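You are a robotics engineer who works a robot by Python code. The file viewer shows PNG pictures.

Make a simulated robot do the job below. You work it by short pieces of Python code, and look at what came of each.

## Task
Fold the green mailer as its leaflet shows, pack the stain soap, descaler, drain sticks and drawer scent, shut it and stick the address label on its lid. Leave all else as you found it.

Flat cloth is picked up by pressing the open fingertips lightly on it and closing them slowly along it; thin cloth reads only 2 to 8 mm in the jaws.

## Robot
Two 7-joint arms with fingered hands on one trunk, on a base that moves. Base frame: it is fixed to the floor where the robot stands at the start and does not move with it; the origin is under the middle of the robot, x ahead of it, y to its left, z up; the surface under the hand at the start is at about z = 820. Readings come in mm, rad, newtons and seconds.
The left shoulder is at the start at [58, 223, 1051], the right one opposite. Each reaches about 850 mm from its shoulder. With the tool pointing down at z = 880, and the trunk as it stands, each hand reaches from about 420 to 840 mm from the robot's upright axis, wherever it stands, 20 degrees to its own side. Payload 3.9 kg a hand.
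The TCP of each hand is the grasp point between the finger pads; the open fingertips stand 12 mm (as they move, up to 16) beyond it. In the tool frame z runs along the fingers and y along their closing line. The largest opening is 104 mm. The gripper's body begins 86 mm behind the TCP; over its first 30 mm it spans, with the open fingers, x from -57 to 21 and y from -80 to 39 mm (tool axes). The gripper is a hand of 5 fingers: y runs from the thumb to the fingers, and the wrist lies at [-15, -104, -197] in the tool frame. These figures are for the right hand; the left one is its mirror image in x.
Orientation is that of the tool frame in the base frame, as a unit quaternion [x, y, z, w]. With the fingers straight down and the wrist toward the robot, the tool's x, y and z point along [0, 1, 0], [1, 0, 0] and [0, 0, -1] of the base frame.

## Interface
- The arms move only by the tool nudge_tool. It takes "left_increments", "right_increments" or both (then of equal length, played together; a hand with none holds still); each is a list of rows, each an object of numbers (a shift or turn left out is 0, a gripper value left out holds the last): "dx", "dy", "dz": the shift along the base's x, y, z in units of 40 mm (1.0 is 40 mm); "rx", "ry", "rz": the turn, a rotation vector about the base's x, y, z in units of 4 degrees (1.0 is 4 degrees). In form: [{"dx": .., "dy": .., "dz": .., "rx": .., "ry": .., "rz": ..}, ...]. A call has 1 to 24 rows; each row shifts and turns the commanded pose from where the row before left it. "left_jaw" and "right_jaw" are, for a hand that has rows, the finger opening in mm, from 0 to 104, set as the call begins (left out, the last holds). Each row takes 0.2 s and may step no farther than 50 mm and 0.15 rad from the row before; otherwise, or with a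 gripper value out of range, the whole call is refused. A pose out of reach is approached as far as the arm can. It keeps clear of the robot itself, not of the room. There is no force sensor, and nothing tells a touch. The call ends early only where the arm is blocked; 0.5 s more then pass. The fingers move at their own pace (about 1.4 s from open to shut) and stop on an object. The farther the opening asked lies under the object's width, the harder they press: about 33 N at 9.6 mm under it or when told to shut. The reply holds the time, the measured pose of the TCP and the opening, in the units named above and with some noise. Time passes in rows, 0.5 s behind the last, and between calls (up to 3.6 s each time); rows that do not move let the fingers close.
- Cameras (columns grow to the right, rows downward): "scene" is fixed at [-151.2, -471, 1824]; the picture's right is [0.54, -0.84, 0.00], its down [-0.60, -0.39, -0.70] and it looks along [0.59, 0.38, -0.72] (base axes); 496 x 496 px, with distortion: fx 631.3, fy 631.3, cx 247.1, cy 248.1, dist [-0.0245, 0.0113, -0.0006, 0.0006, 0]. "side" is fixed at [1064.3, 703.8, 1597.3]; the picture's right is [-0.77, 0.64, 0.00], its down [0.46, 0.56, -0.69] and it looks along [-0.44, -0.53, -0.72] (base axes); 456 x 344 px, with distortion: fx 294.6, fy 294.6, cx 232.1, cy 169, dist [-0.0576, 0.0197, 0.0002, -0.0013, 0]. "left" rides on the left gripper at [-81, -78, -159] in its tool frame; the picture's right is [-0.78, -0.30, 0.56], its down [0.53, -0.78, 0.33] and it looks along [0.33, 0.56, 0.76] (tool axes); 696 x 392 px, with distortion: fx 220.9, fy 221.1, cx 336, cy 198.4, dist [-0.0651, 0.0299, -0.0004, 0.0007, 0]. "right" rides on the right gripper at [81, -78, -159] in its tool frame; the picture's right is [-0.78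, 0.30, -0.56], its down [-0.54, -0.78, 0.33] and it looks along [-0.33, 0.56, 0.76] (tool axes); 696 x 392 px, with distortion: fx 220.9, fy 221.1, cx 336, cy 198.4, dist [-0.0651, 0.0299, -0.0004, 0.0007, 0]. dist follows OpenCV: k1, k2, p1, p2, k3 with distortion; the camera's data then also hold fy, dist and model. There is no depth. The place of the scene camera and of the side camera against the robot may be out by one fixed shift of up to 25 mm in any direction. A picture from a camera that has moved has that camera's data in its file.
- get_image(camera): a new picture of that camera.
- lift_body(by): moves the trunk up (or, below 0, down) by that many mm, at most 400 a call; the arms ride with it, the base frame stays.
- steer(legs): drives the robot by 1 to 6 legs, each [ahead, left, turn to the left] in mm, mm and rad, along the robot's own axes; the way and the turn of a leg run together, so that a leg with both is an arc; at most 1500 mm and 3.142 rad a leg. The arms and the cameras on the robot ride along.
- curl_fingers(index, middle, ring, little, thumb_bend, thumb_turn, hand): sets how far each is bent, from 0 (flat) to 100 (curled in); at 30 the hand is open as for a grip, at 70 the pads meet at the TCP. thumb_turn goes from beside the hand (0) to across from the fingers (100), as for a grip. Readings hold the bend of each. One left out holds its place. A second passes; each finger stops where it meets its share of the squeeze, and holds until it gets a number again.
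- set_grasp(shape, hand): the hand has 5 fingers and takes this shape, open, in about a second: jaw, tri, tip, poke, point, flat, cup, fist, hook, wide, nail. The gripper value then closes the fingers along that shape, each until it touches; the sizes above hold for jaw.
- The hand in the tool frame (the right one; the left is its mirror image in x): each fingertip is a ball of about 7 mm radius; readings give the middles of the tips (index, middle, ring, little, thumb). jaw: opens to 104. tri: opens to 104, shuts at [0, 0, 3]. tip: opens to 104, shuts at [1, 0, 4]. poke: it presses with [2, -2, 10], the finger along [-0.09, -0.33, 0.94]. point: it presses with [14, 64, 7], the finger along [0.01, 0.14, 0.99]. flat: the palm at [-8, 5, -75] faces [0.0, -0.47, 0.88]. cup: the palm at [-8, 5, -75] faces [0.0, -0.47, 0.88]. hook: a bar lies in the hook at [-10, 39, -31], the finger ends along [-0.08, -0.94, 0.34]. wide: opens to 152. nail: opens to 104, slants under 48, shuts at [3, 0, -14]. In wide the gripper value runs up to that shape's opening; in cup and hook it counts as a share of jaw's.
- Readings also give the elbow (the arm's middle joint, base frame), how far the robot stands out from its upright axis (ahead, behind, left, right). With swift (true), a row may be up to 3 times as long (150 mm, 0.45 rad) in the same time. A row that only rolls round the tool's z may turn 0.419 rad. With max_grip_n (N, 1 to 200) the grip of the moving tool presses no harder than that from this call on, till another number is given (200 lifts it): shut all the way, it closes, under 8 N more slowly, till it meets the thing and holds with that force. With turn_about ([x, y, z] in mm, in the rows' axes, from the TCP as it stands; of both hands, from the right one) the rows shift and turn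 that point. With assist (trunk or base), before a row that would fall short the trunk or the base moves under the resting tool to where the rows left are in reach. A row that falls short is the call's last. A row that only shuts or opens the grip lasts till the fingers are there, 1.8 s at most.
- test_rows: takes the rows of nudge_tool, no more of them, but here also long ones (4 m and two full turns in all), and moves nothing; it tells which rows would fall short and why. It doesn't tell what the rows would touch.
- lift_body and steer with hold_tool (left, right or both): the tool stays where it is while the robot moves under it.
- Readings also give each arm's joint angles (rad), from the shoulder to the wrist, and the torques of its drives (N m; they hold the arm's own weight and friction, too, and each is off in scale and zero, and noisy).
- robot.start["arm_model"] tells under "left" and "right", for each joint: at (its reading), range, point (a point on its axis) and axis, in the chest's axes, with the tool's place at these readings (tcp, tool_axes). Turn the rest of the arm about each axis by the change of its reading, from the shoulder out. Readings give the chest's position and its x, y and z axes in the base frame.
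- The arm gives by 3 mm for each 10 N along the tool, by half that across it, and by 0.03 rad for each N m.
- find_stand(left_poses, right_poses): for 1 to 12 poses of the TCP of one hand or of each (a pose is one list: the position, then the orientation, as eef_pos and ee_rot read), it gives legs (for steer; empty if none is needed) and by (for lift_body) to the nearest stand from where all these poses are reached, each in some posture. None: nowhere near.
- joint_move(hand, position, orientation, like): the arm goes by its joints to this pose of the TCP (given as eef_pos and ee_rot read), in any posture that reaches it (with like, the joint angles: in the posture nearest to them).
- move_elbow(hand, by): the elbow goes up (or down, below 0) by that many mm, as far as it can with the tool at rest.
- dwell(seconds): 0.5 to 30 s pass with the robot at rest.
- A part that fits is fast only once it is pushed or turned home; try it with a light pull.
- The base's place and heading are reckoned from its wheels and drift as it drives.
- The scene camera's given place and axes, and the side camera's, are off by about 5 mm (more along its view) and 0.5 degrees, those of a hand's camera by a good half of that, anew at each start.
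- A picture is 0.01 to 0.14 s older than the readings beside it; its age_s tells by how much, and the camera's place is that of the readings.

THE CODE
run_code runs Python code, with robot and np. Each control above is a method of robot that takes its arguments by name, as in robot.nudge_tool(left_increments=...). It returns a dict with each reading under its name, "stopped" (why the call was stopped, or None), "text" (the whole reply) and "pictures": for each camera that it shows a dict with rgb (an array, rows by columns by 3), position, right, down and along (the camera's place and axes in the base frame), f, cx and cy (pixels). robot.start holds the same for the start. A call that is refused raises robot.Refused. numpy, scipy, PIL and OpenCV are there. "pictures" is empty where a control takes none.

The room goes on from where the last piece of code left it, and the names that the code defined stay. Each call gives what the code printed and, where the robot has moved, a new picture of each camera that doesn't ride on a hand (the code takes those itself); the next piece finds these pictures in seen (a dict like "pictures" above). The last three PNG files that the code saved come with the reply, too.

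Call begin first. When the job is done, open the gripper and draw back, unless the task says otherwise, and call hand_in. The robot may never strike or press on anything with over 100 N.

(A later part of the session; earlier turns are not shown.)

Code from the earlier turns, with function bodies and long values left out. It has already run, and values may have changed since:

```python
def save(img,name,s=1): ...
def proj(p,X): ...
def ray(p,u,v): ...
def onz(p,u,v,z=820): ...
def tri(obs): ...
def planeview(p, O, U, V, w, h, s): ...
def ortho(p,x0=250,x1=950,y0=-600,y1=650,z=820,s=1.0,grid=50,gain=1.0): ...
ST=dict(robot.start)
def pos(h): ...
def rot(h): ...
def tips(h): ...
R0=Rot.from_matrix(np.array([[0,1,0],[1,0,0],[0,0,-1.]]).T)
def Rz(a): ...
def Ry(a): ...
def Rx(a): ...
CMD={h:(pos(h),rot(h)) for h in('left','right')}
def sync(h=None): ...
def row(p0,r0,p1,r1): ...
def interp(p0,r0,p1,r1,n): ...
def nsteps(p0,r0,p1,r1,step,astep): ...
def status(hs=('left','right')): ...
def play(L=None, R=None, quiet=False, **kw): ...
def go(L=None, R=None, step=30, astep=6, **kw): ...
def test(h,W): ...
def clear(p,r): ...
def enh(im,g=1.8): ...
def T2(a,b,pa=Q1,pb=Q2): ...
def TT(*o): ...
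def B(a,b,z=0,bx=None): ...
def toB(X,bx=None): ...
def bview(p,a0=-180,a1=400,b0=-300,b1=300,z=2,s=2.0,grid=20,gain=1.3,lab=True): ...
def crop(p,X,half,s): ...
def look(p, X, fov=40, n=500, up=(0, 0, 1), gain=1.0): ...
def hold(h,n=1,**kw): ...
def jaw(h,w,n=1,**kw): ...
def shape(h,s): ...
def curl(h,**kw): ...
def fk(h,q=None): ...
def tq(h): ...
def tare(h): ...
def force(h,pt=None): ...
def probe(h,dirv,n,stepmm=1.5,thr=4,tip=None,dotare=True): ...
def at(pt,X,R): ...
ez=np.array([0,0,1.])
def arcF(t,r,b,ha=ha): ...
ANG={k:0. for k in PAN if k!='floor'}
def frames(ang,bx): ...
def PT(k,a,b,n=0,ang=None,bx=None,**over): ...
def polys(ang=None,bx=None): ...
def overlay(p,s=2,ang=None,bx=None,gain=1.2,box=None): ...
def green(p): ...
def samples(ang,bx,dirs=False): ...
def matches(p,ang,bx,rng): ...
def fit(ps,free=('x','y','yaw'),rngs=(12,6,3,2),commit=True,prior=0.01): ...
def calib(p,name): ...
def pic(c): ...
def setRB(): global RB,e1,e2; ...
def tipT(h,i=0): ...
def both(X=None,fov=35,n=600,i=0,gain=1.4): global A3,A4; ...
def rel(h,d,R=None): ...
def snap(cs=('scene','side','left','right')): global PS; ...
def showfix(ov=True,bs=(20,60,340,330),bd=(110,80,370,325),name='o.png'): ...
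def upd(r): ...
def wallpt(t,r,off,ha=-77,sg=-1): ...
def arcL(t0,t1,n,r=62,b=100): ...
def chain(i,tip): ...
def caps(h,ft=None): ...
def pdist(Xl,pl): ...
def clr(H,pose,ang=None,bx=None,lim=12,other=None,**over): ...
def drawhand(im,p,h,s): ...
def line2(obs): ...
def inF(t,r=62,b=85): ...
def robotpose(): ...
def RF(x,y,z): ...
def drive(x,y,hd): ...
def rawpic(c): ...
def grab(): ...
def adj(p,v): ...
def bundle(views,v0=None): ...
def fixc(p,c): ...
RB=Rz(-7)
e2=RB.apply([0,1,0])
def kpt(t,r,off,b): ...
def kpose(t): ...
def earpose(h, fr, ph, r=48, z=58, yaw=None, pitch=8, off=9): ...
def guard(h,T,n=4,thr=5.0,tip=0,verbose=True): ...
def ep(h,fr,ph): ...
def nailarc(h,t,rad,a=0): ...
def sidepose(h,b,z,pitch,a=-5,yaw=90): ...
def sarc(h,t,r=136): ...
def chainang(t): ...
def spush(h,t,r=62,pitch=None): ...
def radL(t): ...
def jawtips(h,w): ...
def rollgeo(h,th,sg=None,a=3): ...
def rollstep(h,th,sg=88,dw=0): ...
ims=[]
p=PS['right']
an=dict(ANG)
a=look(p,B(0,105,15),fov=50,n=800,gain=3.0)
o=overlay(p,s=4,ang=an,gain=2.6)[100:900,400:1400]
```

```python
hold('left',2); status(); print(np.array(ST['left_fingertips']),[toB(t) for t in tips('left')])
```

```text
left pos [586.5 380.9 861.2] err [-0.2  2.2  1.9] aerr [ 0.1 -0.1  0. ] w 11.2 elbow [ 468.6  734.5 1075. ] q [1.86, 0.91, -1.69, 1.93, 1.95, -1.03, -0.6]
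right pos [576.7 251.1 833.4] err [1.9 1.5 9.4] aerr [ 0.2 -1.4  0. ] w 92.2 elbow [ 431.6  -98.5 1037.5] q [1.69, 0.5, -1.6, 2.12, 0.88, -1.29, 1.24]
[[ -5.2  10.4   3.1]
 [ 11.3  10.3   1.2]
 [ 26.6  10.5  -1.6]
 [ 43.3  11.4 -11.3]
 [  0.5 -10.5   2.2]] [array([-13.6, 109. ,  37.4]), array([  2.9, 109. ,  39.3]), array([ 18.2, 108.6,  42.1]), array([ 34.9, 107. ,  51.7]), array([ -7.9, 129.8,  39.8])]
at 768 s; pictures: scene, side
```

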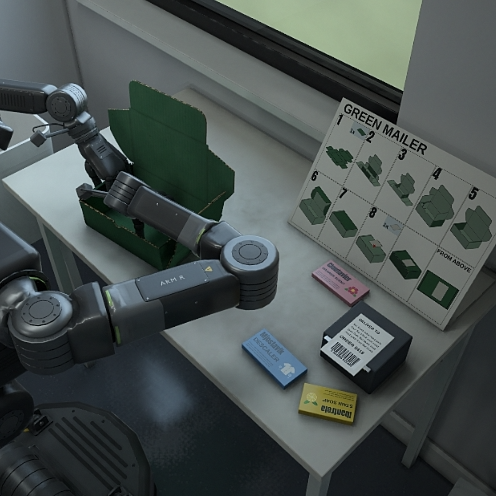

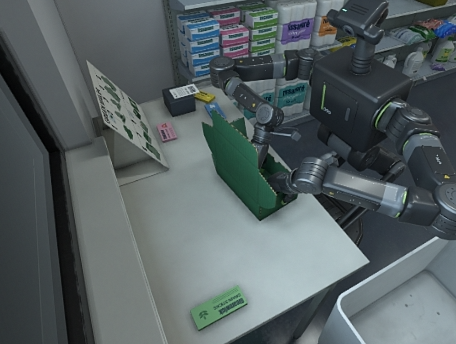

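```python
sync('left')
jaw('left',34,3)
p=pic('right'); a=look(p,B(0,105,25),fov=55,n=700,gain=3.0)
go(L=rel('left',[0,0,0]),left_jaw=50,quiet=True)
go(L=[rel('left',ez*75)],quiet=True)
snap(); ANG.update(SL=90,TL=90,IL=90)
b=look(PS['right'],B(0,105,25),fov=55,n=700,gain=3.0)
save(np.hstack([a,b]),'r.png')
fit(list(PS.values()),('x','y','yaw','SL','F','K','lid'),(6,3,2)); showfix()
```

```text
fit n [192, 205, 200, 109] med 0.43 c [584.5 264.  820. ] yaw -5.07 {'SL': (np.float64(89.7), 80), 'F': (np.float64(86.7), 128), 'K': (np.float64(87.9), 39), 'lid': (np.float64(-1.2), 4)} {'pitch': 0, 'roll': 0}
at 776 s; pictures: scene, side, r.png, o.png
```

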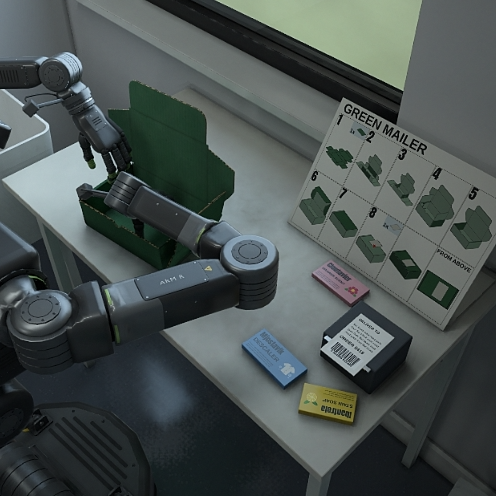

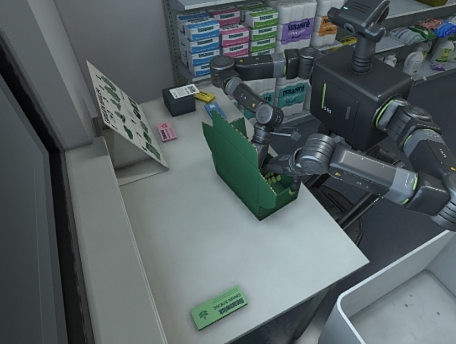

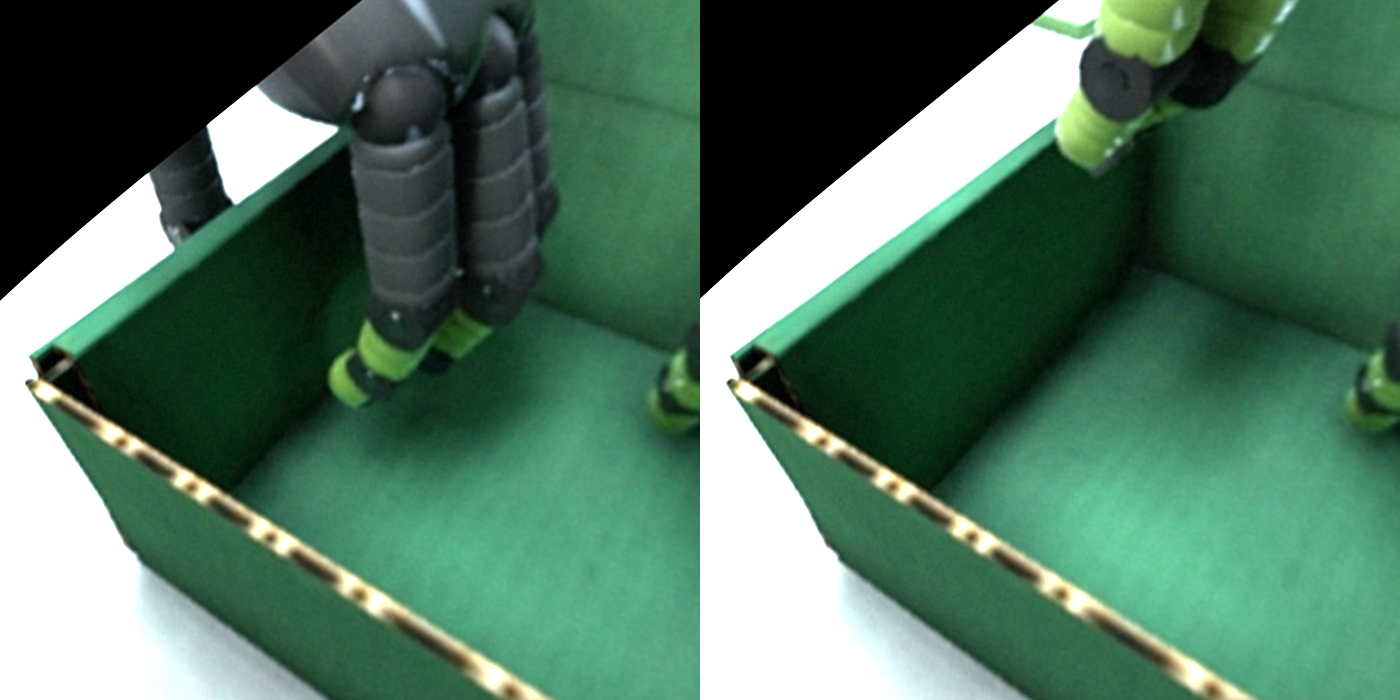

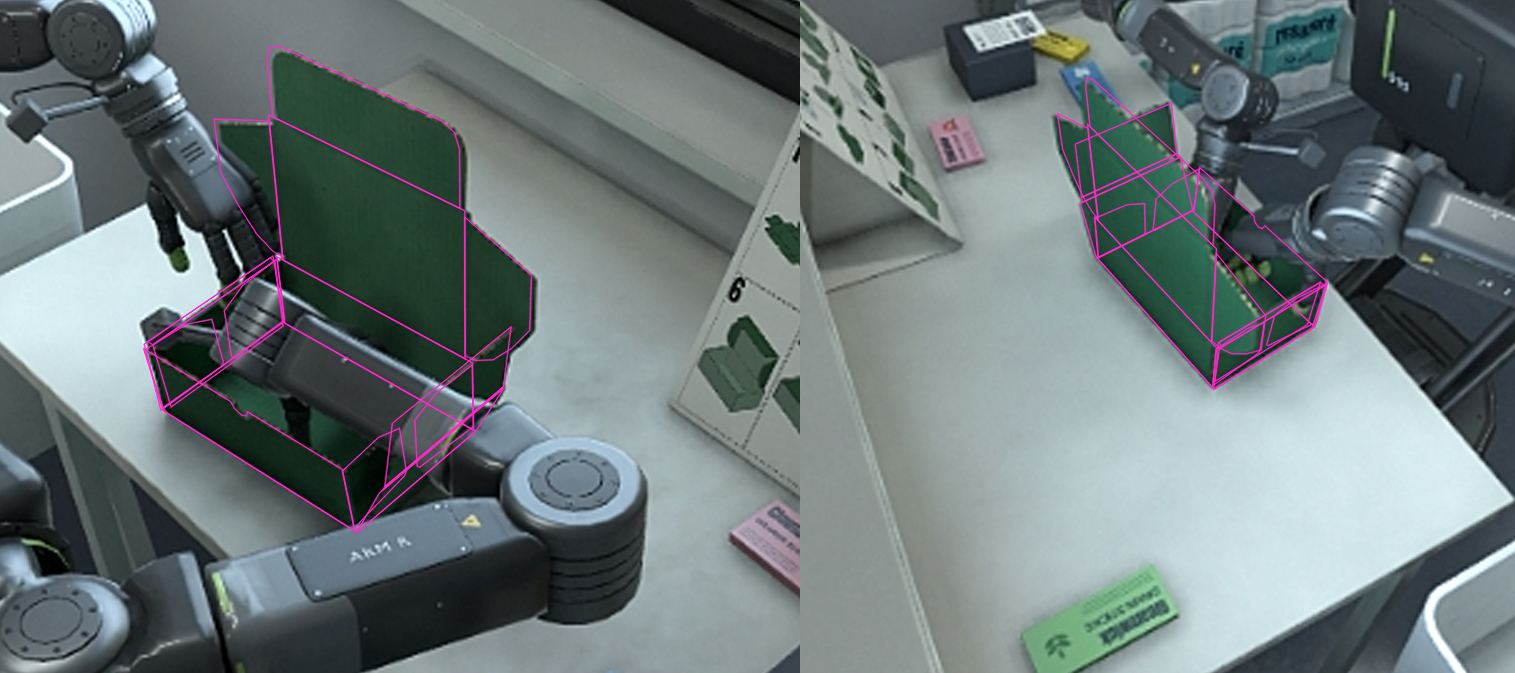

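```python
setRB()
go(L=(B(-10,150,170),RB*Rz(-80)*R0),quiet=True)
go(R=rel('right',ez*22),quiet=True)
jaw('right',78,2)
HR=caps('right')
ps0=rollgeo('right',16,64)[0]
Wr=[(B(-8,-15,100),RB*Rz(25)*R0),(B(-10,-15,195),RB*Rz(25)*R0),(B(-25,-120,200),RB*Rz(55)*R0),(B(-15,-230,195),RB*Rz(85)*Ry(-15)*R0),(ps0[0]-e2*30+ez*25,ps0[1])]
for w in Wr: print(toB(w[0]),clr(HR,w,lim=20))
print(test('right',Wr)['text'])
print(test('right',Wr+[rollgeo('right',th,sg)[0] for th,sg in [(16,64),(30,78),(40,88),(70,88),(90,88),(120,88),(150,89),(180,90)]])['text'])
```

```text
[ -8. -15. 100.] {'lid': (19, 'li2')}
[-10. -15. 195.] {}
[ -25. -120.  200.] {}
[ -15. -230.  195.] {}
[  -8.  -261.6  139.9] {}
every row is in reach
right fingertips at the last pose, as now bent (base frame): [[551.0, 49.0, 975.0], [568.0, 48.0, 975.0], [585.0, 45.0, 979.0], [600.0, 39.0, 993.0], [550.0, -36.0, 936.0]]
every row is in reach
right fingertips at the last pose, as now bent (base frame): [[564.0, 195.0, 851.0], [581.0, 194.0, 851.0], [598.0, 194.0, 855.0], [613.0, 194.0, 870.0], [563.0, 102.0, 859.0]]
at 782 s; pictures: scene, side
```

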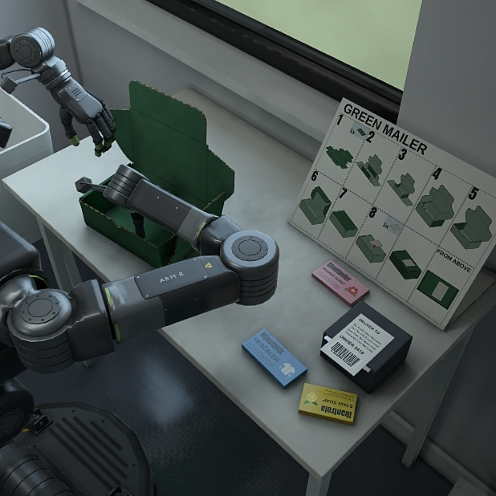

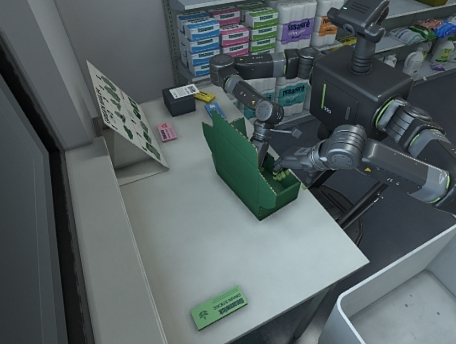

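```python
go(R=Wr,quiet=True); status()
snap(); fit(list(PS.values()),('x','y','yaw','SR','IR','F','K','lid'),(6,3,2)); setRB(); showfix()
HL=caps('left',jawtips('left',85))
Wl=[(B(-12,80,170),RB*Rz(-45)*R0),(B(-8,25,150),RB*Rz(-28)*R0),(B(-6,25,80),RB*Rz(-28)*R0),(B(-4,25,25),RB*Rz(-28)*R0),(B(-4,25,14),RB*Rz(-28)*R0)]
for w in Wl: print(toB(w[0]),clr(HL,w,lim=20), clr(HL,w,lim=20,SR=90,TR=45,IR=45))
print(test('left',Wl)['text'])
```

```text
left pos [588.7 410.7 987.2] err [ 0.9 -3.6 -2.8] aerr [-0.1 -0.  -0.3] w 48.7 elbow [ 432.6  762.4 1113.8] q [2.02, 1.03, -1.52, 1.92, 2.09, -1.2, -0.45]
right pos [553.6   6.  959.7] err [ 0.2  1.9 -0.2] aerr [-0.2 -0.1  0.1] w 78.5 elbow [ 266.5 -224.6 1010.5] q [1.35, 1.11, -0.92, 1.58, 2.4, -1.43, -1.15]
fit n [260, 250, 179, 294] med 0.59 c [584.5 262.9 820. ] yaw -5.2 {'SR': (np.float64(66.2), 82), 'IR': (np.float64(12.3), 56), 'F': (np.float64(87.5), 124), 'K': (np.float64(86.0), 50), 'lid': (np.float64(1.5), 5)} {'pitch': 0, 'roll': 0}
[-12.  80. 170.] {} {}
[ -8.  25. 150.] {} {}
[-6. 25. 80.] {'F': (19, 'th2'), 'lid': (16, 'li1')} {'F': (19, 'th2'), 'lid': (16, 'li1')}
[-4. 25. 25.] {'floor': (11, 'mi2'), 'F': (12, 'th1'), 'K': (11, 'li1'), 'lid': (15, 'li0'), 'table': (14, 'mi2')} {'floor': (11, 'mi2'), 'F': (12, 'th1'), 'K': (11, 'li1'), 'lid': (15, 'li0'), 'table': (14, 'mi2')}
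[-4. 25. 14.] {'floor': (0, 'mi2'), 'F': (12, 'th1'), 'K': (10, 'li1'), 'lid': (17, 'li0'), 'table': (3, 'mi2')} {'floor': (0, 'mi2'), 'F': (12, 'th1'), 'K': (10, 'li1'), 'lid': (17, 'li0'), 'table': (3, 'mi2')}
every row is in reach
left fingertips at the last pose, as now bent (base frame): [[607.0, 263.0, 828.0], [616.0, 278.0, 828.0], [625.0, 292.0, 832.0], [635.0, 303.0, 844.0], [556.0, 304.0, 828.0]]
at 787 s; pictures: scene, side, o.png
```

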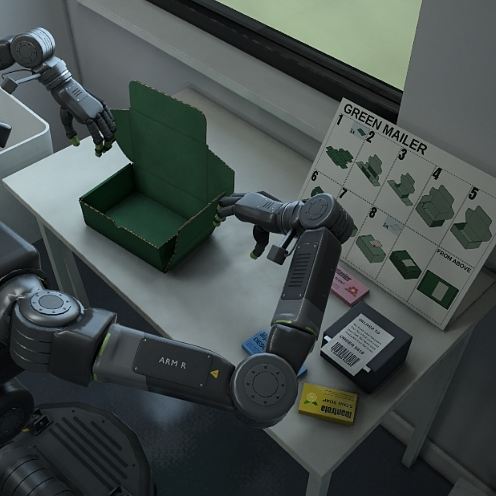

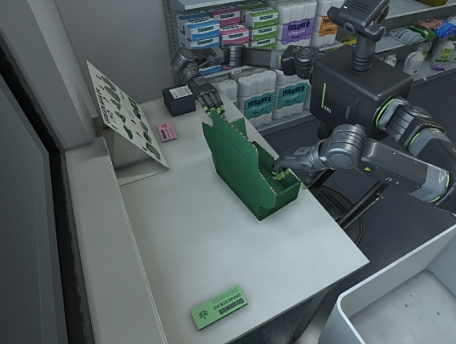

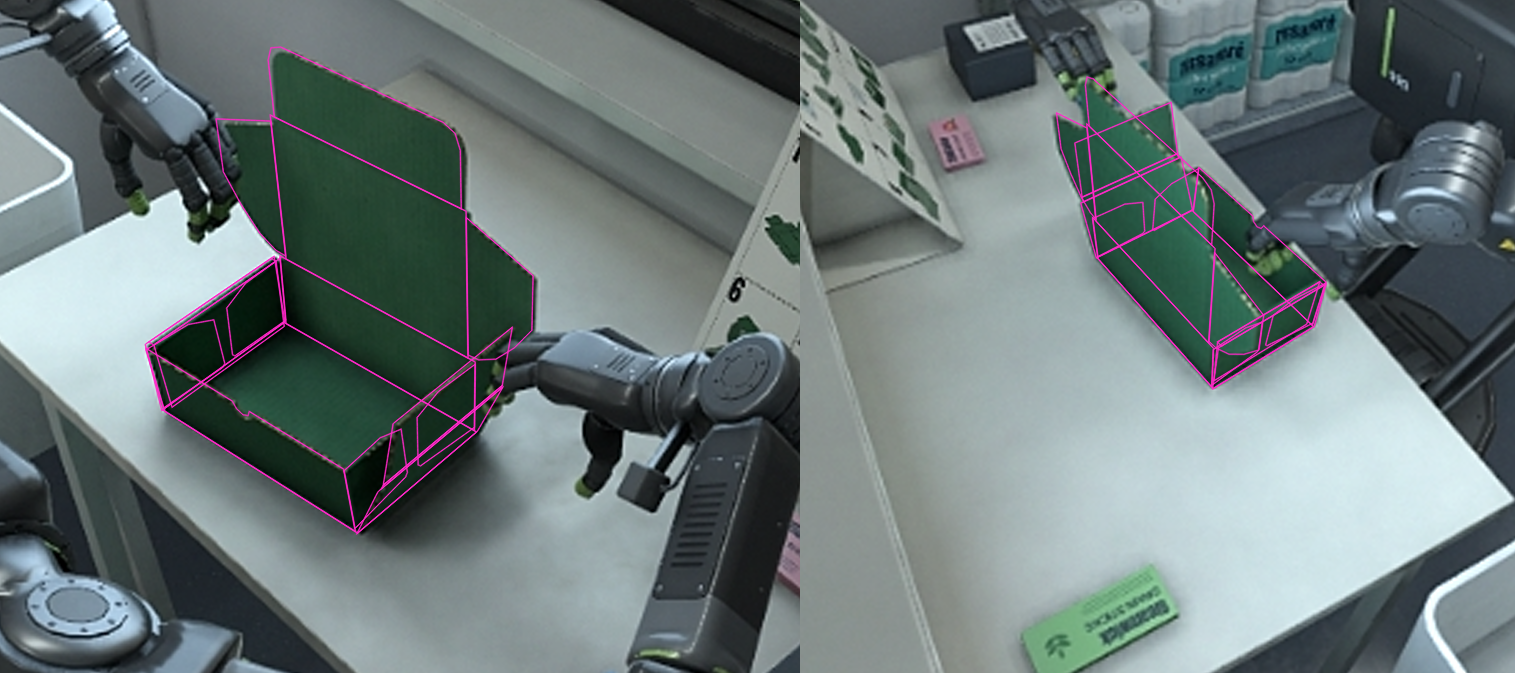

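```python
go(L=Wl,quiet=True,left_jaw=85)
tare('left')
probe('left',-ez,6,1.7,thr=16,tip=1,dotare=False)
snap(); fit(list(PS.values()),('x','y','yaw','SR','IR','F','K','lid'),(6,3,2)); setRB()
save(overlay(PS['left'],gain=1.8),'l.png')
```

```text
cmd [-4.  25.  12.3] err [ 1.6 -5.3  2.8] tip [47.4  6.2 11.8] F [ 0.  -0.4  2.8]
cmd [-4.  25.  10.6] err [ 3.5 -4.7  3.2] tip [48.1  7.6 10.3] F [-1.2  0.7  7.1]
cmd [-4.  25.   8.9] err [ 2.4 -5.4  5.9] tip [48.4  6.1 11.5] F [-2.9  2.3  9.8]
cmd [-4.  25.   7.2] err [ 1.9 -5.9  6.6] tip [46.6  6.3 10.9] F [-1.8  0.9 13.3]
cmd [-4.  25.   5.5] err [ 3.4 -6.3  8.3] tip [47.2  6.9 11.7] F [-1.1  1.4 14.8]
cmd [-4.  25.   3.8] err [ 3.5 -6.3 10. ] tip [47.3  6.9 11.7] F [-4.1  2.8 19.2]
fit n [249, 247, 83, 210] med 0.57 c [583.  261.2 820. ] yaw -4.98 {'SR': (np.float64(66.6), 85), 'IR': (np.float64(10.3), 22), 'F': (np.float64(88.1), 124), 'K': (np.float64(83.9), 44), 'lid': (np.float64(3.7), 5)} {'pitch': 0, 'roll': 0}
at 794 s; pictures: scene, side, l.png
```

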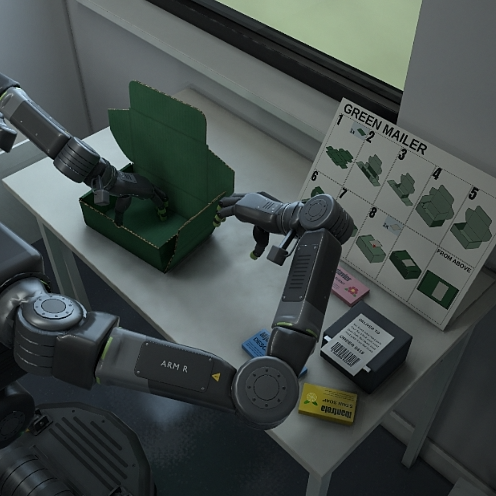

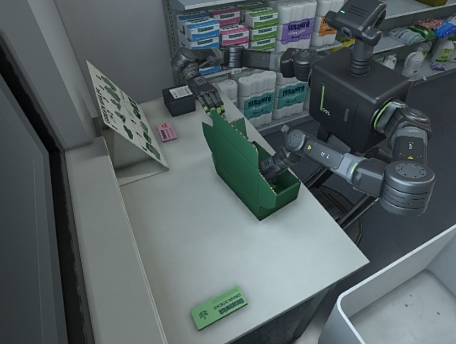

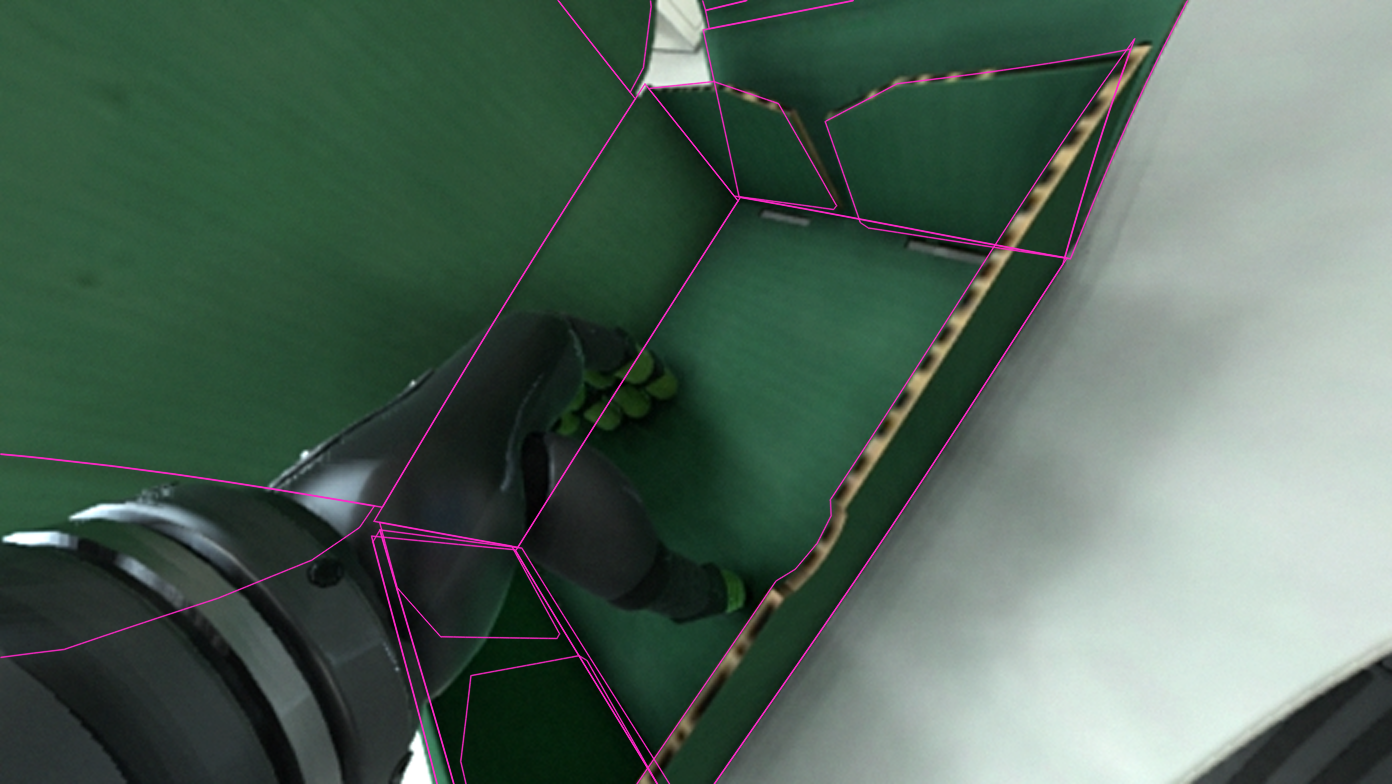

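```python
ps0=rollgeo('right',14,66)[0]
go(R=[(ps0[0]-e2*25,ps0[1]),(ps0[0]-e2*6,ps0[1])],quiet=True,right_jaw=104)
play(R=[rollgeo('right',th,sg)[0] for th,sg in [(14,66),(18,70),(23,75),(28,80),(33,84),(39,87),(46,88),(52,88),(58,88),(64,88),(70,88)]],quiet=True)
status(('right',))
ANG.update(SR=89,TR=35,IR=35)
p=pic('left'); save(overlay(p,gain=1.8),'l.png')
```

```text
right pos [564.9 134.8 915.1] err [ 0.8 -1.2  1.2] aerr [ 0.2 -0.2  0. ] w 95.0 elbow [ 314.6 -195.2  975.2] q [1.32, 0.94, -1.02, 1.8, 2.22, -1.11, -0.95]
at 798 s; pictures: scene, side, l.png
```

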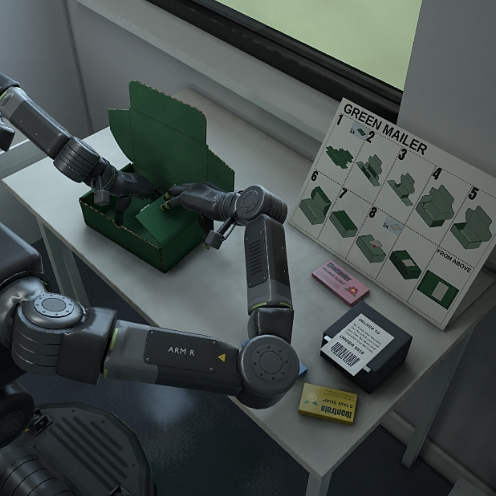

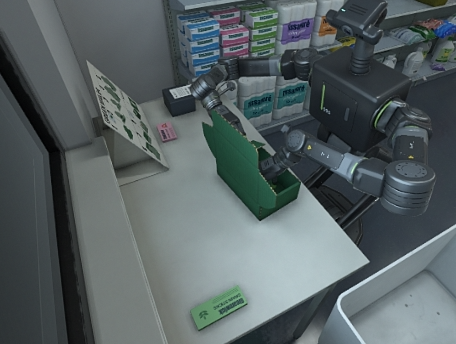

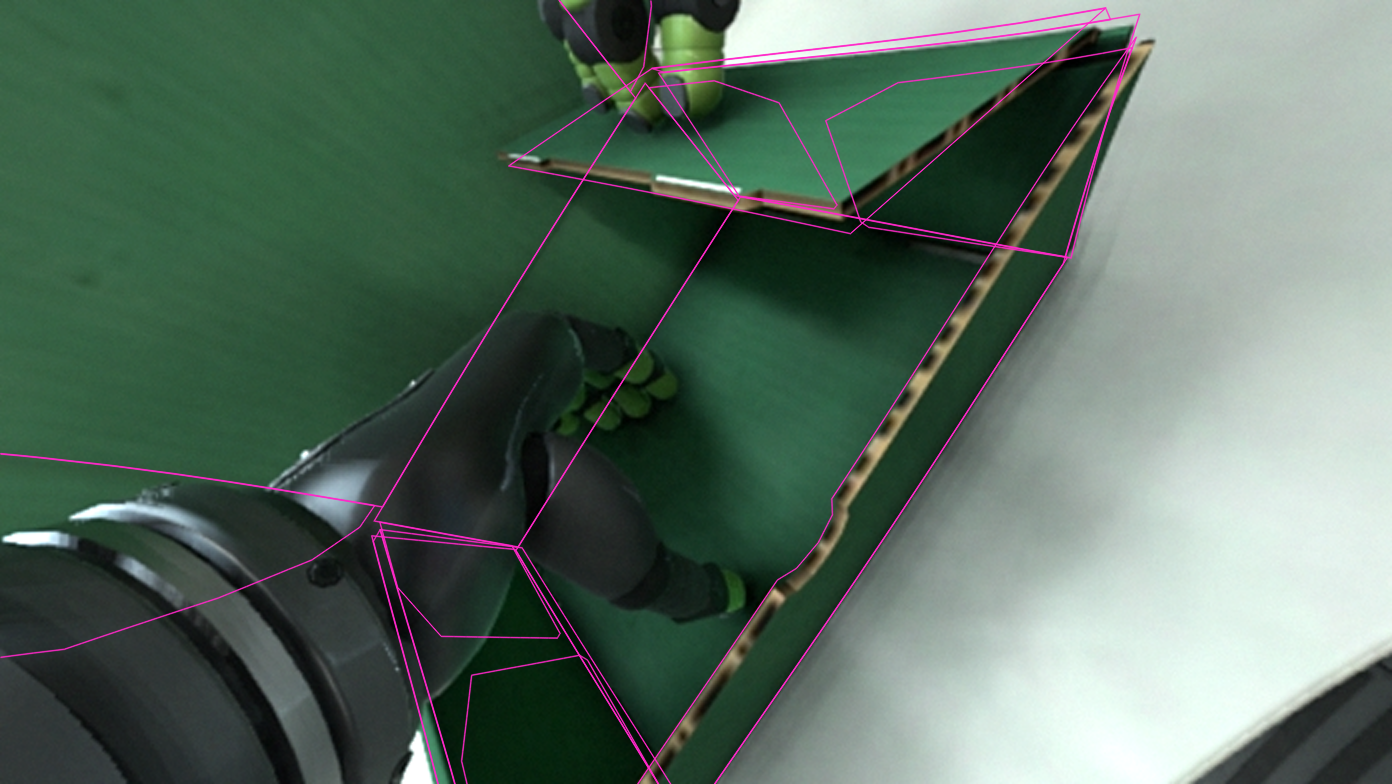

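```python
tare('right')
ims=[]
for th in (75,80,86,92,100,110,120):
    rollstep('right',th)
    if th in (92,120):
        p=pic('left'); ims.append(enh(p['rgb'],2.0)[0:260,200:620])
save(np.hstack(ims),'l.png',1.9)
status(('right',))
```

```text
75 w 89 92.5 mid [  2.1 -66.1 111.1] want [  3.  -69.  110.6] thumb [  -8.7 -160.6   68. ] err [-0.4  2.7  0.4] F [-0.1  2.3  0.1] None
80 w 74 56.6 mid [  3.  -70.2 105.1] want [  3.  -67.2 105.8] thumb [  -9.  -125.3   79.2] err [-0.1  1.   0.2] F [-0.3  0.8 -0.1] None
86 w 57 55.4 mid [  2.3 -66.7  99.9] want [  3.  -65.7 100. ] thumb [  -8.  -131.2   71.9] err [-0.   0.7  1.2] F [ 0.1  1.2 -0.1] None
92 w 58 57.2 mid [  2.1 -62.7  95.8] want [  3.  -64.7  94.1] thumb [  -8.  -129.3   65.6] err [-0.2  1.   0.8] F [-0.9  0.6  0. ] None
100 w 58 57.6 mid [  1.6 -62.   87.8] want [  3.  -64.4  86.3] thumb [  -8.5 -128.6   57.6] err [-0.7  1.5  0.7] F [-0.8  0.9  0.5] None
110 w 55 55.9 mid [  2.4 -63.   77.3] want [  3.  -65.5  76.7] thumb [  -8.2 -129.8   50.4] err [-0.4  1.4 -0.3] F [-1.2  1.5  0.1] None
120 w 51 51.7 mid [  1.5 -65.6  69.8] want [  3.  -68.1  67.7] thumb [  -9.7 -130.3   47.3] err [-1.5  0.8  1.1] F [-0.6  1.9 -0.3] None
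right pos [564.9 163.  881.4] err [-1.5  0.9  1.1] aerr [-0.1 -0.3  0.1] w 51.7 elbow [ 333.3 -183.5  969. ] q [1.32, 0.87, -1.08, 1.83, 2.07, -1.07, -0.87]
at 806 s; pictures: scene, side, l.png
```

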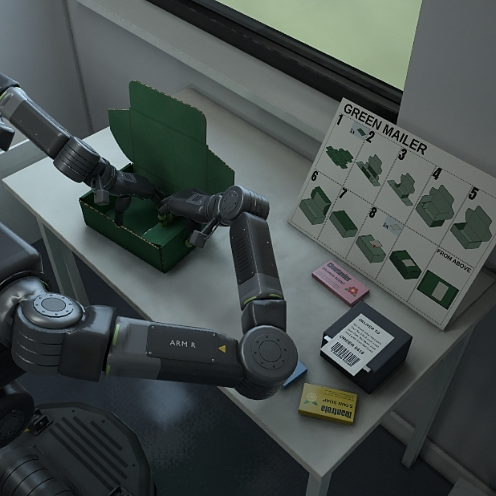

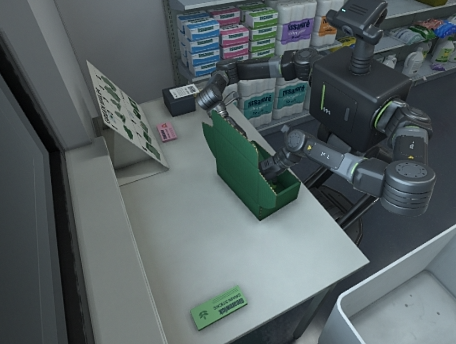

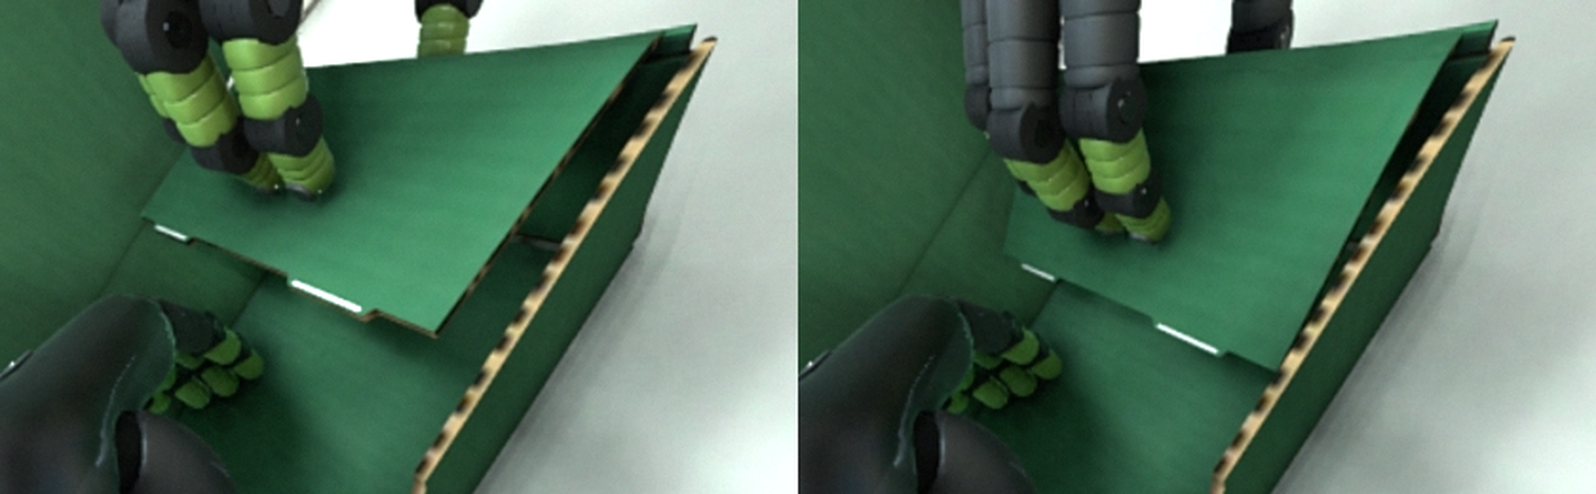

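```python
ims=[]
for th,sg,dw in ((128,88,0),(136,89,0),(144,89,0),(152,89,0),(159,90,0),(166,90,0),(173,90,0),(180,90,-5)):
    rollstep('right',th,sg,dw)
    if th in (166,180):
        p=pic('left'); ims.append(enh(p['rgb'],2.4)[0:200,310:600])
for i in range(3):
    hold('right',4); print(ST['right_grip_width'],toB(tips('right')[1]),toB(tips('right')[4]))
p=pic('left'); ims.append(enh(p['rgb'],2.4)[0:200,310:600])
save(np.hstack(ims),'l.png',1.9)
```

```text
128 w 47 43.2 mid [  2.3 -70.6  61.9] want [  3.  -71.2  61. ] thumb [  -8.9 -126.2   46. ] err [-0.9  1.7  0.4] F [-1.   1.4 -1.2] None
136 w 43 42.8 mid [  3.6 -70.2  56.9] want [  3.  -74.2  54. ] thumb [  -7.2 -125.7   44.5] err [0.4 3.2 1.7] F [-1.5  1.8  0.7] None
144 w 37 36.5 mid [  2.6 -76.2  50.1] want [  3.  -78.9  48.7] thumb [  -7.7 -127.4   42.2] err [-0.   0.9  0.4] F [-1.1  2.1 -0.6] None
152 w 32 28.9 mid [  2.  -85.2  46.2] want [  3.  -84.2  44.1] thumb [  -9.3 -126.6   43.5] err [-1.2  0.1  0.4] F [-1.4 -1.9 -0.9] None
159 w 27 27.4 mid [  1.6 -86.2  41.3] want [  3.  -88.5  40.2] thumb [  -9.5 -125.3   41.3] err [-0.6  1.3  0.8] F [-1.4  0.4 -0.3] None
166 w 22 23.7 mid [  2.  -92.1  40.8] want [  3.  -93.9  37.6] thumb [  -9.  -126.    41.4] err [-0.9  0.7  2.2] F [-3.   1.9  1.5] None
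173 w 16 20.3 mid [  2.8 -92.9  40. ] want [  3.  -99.4  35.7] thumb [  -8.5 -124.8   42.8] err [0.  3.7 3.7] F [-1.8  3.5  3.9] None
180 w 11 18.1 mid [  3.1 -93.8  39.3] want [   3.  -105.    34.5] thumb [  -8.2 -124.9   41.9] err [-1.5  5.1  4.4] F [-4.6  8.7  5.3] None
18.1 [  3.2 -93.9  39.3] [  -8.2 -125.    41.9]
17.8 [  3.7 -94.1  39.4] [  -7.7 -125.2   42. ]
17.8 [  3.7 -94.1  39.4] [  -7.8 -125.2   42. ]
at 816 s; pictures: scene, side, l.png
```

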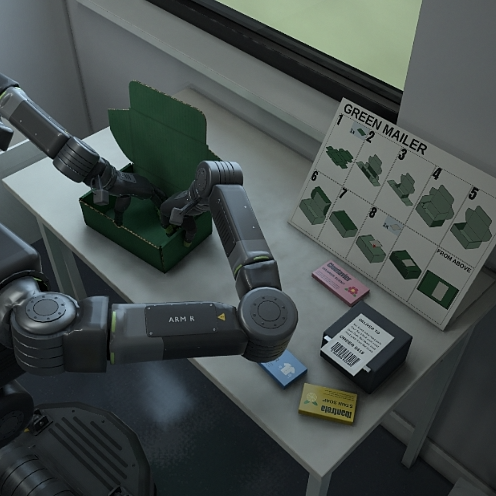

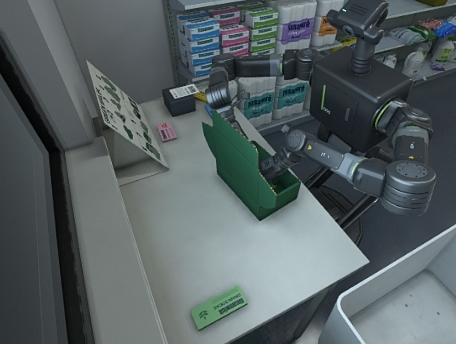

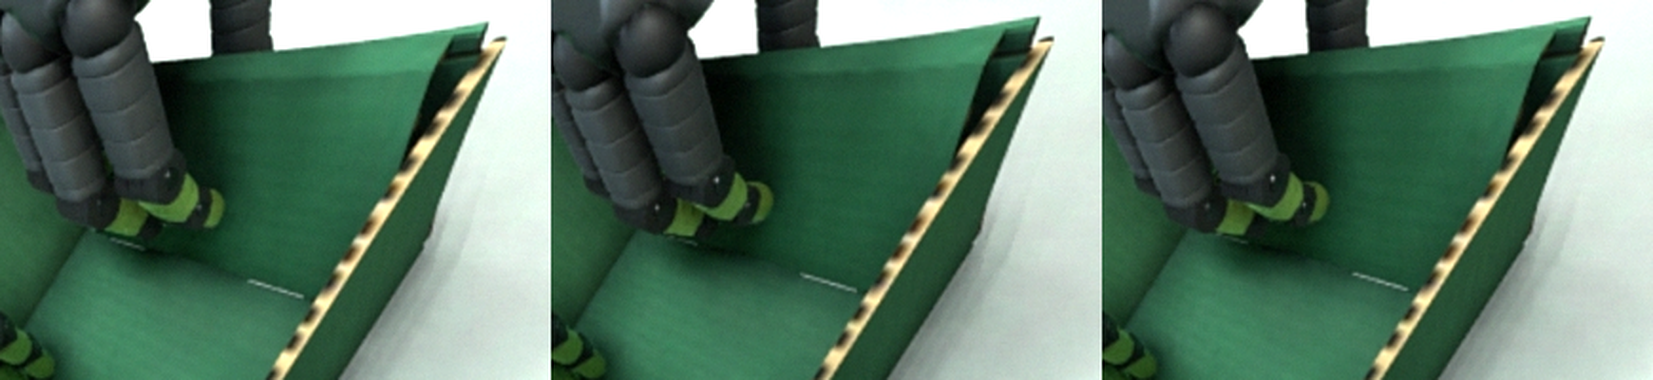

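```python
c=pos('right')
play(R=[(c+ez*0.5,RB*Rz(90)*Ry(1)*R0),(c+ez*1,RB*Rz(90)*Ry(-2)*R0),(c+ez*1.5,RB*Rz(90)*Ry(-4)*R0)],quiet=True,right_jaw=2)
for i in range(3):
    hold('right',3); print(ST['right_grip_width'],toB(tips('right')[1]),toB(tips('right')[4]),RB.inv().apply(pos('right')-CMD['right'][0]))
p=pic('left'); save(enh(p['rgb'],2.4)[0:200,310:600],'l.png',3)
```

```text
9.3 [   3.4 -104.8   41.5] [  -8.7 -122.6   41.5] [ 0.6 -2.1 -2.2]
9.9 [   1.6 -103.8   41.7] [  -9.1 -122.5   41.5] [ 0.1 -2.  -2.2]
9.9 [   2.  -103.8   41.6] [  -8.8 -122.5   41.4] [ 0.5 -2.  -2.3]
at 820 s; pictures: scene, side, l.png
```

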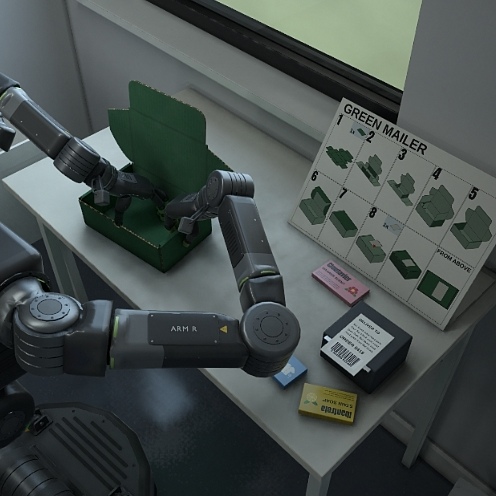

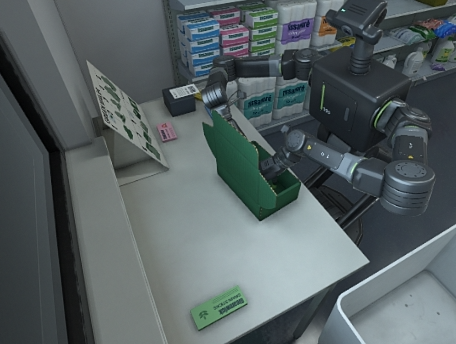

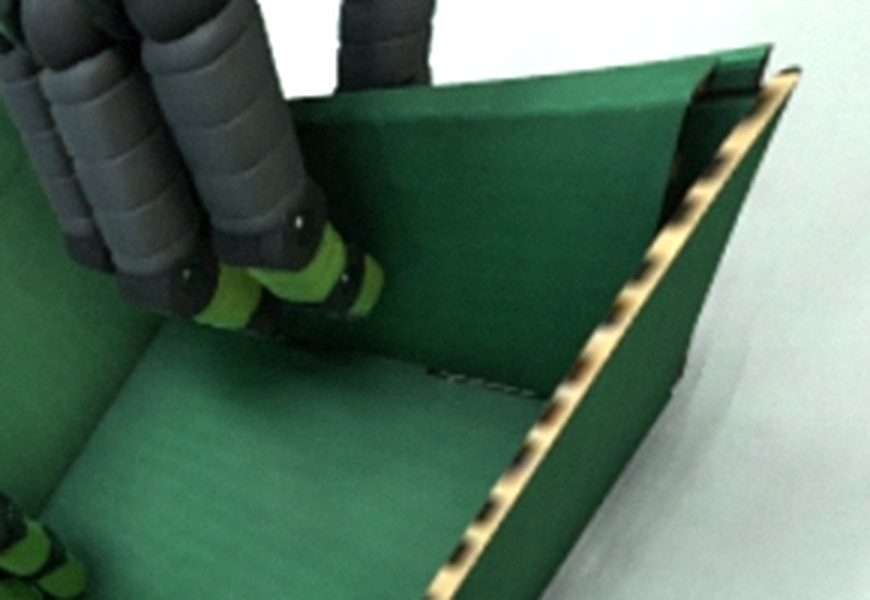

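```python
c=pos('right')
play(R=[(c,RB*Rz(90)*Ry(-1)*R0),(c-ez*2.5,RB*Rz(90)*Ry(2)*R0),(c-ez*2.5,RB*Rz(90)*Ry(2)*R0)],quiet=True)
print(ST['right_grip_width'])
jaw('right',36,3)
p=pic('left'); a=look(p,B(0,-105,25),fov=55,n=700,gain=3.0)
go(R=[rel('right',ez*85)],quiet=True,right_jaw=50)
snap(); ANG.update(SR=90,TR=90,IR=90)
b=look(PS['left'],B(0,-105,25),fov=55,n=700,gain=3.0)
save(np.hstack([a,b]),'l.png')
fit(list(PS.values()),('x','y','yaw','SR','SL','F','K','lid'),(6,3,2)); showfix()
```

```text
9.8
fit n [245, 230, 110, 100] med 0.68 c [581.9 262.3 820. ] yaw -5.19 {'SR': (np.float64(90.1), 87), 'SL': (np.float64(89.3), 55), 'F': (np.float64(89.1), 107), 'K': (np.float64(83.8), 50), 'lid': (np.float64(4.0), 6)} {'pitch': 0, 'roll': 0}
at 824 s; pictures: scene, side, l.png, o.png
```

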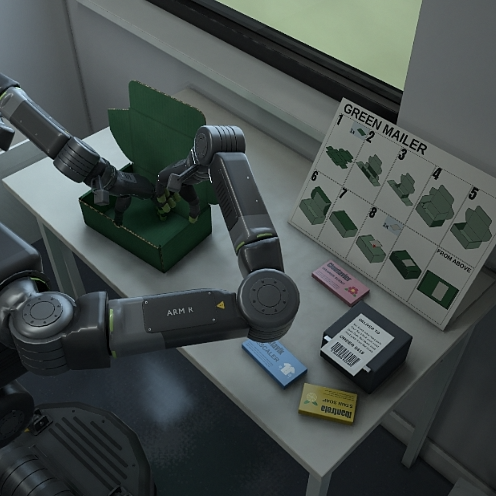

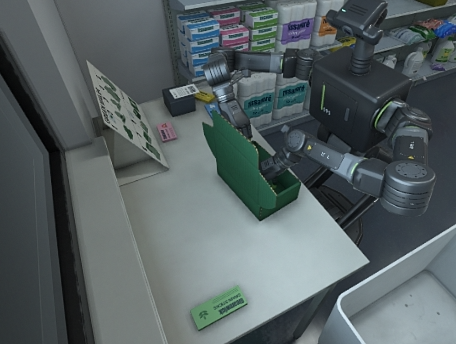

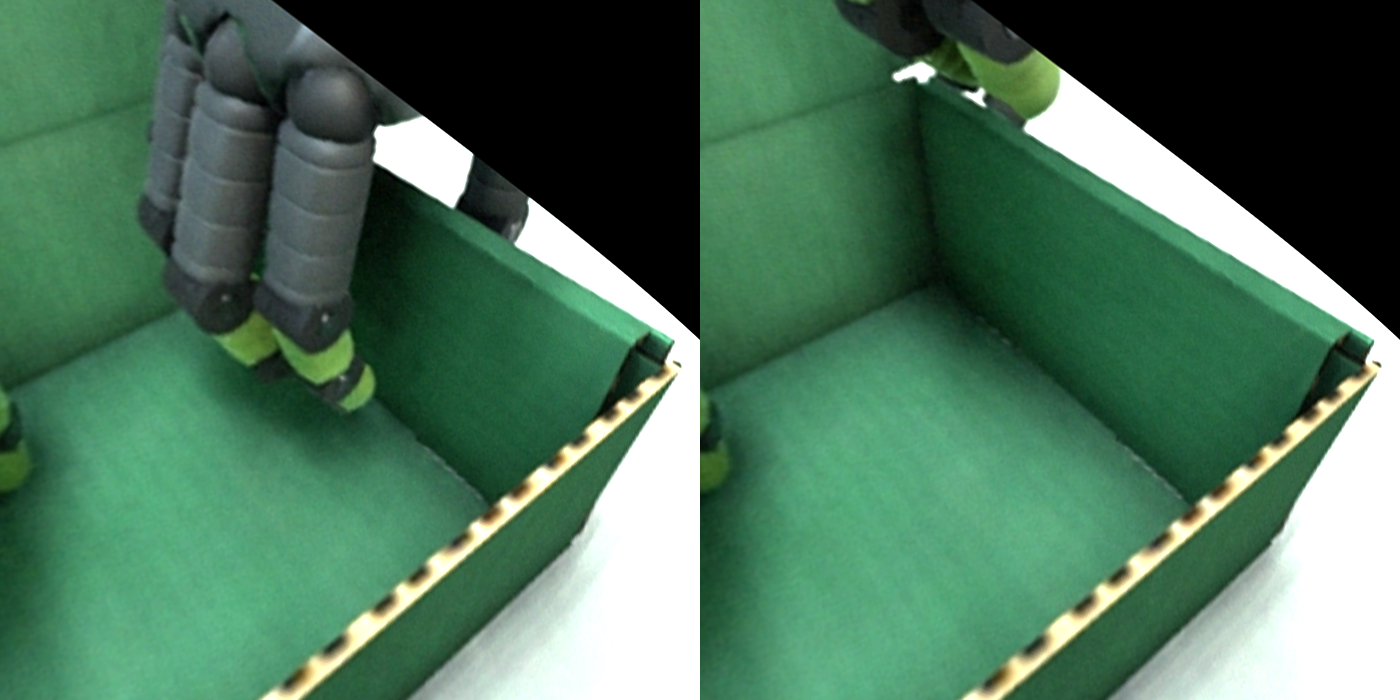

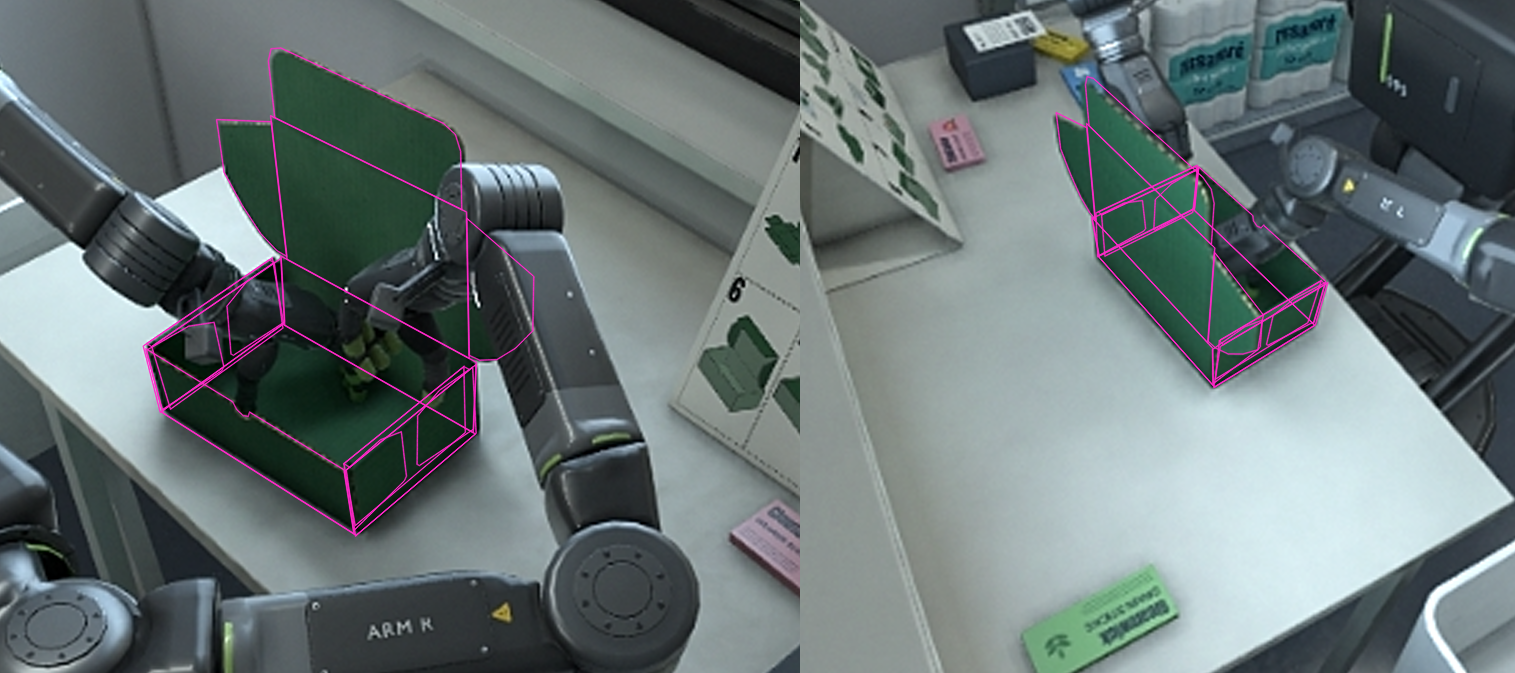

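```python
setRB()
go(R=[(B(-30,-150,170),RB*Rz(70)*R0),(B(-60,-220,230),RB*Rz(40)*R0)],quiet=True)
go(L=rel('left',ez*25),quiet=True); jaw('left',60,2); sync('left')
go(L=[(B(-8,25,120),RB*Rz(-30)*R0),(B(-15,80,135),RB*Rz(-65)*R0),(B(-20,117,135),RB*Rz(-90)*R0)],quiet=True)
status()
snap(); fit(list(PS.values()),('x','y','yaw','F','K','lid','tuck','DL','DR'),(6,3,2)); setRB(); showfix()
print(ST['chest position'],ST['chest axes'],ST['trunk travel left (down, up)'],ST['stands out'],robotpose())
```

```text
left pos [571.1 381.8 954.4] err [-1.5  1.2 -0.6] aerr [-0.1 -0.3  0.1] w 60.1 elbow [ 454.9  749.2 1102. ] q [1.96, 0.96, -1.53, 1.95, 2.1, -1.17, -0.55]
right pos [ 502.    50.1 1047.5] err [-0.2  1.5 -2.5] aerr [ 0.3 -0.   0.2] w 49.2 elbow [ 262.2 -224.8 1093.9] q [1.94, 1.14, -1.1, 2.12, 1.82, -1.45, 0.32]
fit n [220, 235, 126, 222] med 0.5 c [584.  262.7 820. ] yaw -5.0 {'F': (np.float64(87.6), 112), 'K': (np.float64(75.2), 48), 'lid': (np.float64(16.9), 6), 'tuck': (np.float64(-4.5), 107), 'DL': (np.float64(4.2), 24), 'DR': (np.float64(7.7), 42)} {'pitch': 0, 'roll': 0}
[152.0, 306.8, 1058.7] [[0.9763, -0.1408, -0.1643], [0.1428, 0.9897, 0.0003], [0.1626, -0.0237, 0.9864]] [-175.0, 216.0] [487.0, 423.0, 547.0, 588.0] [131.4 308.   -0.1]
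at 833 s; pictures: scene, side, o.png
```

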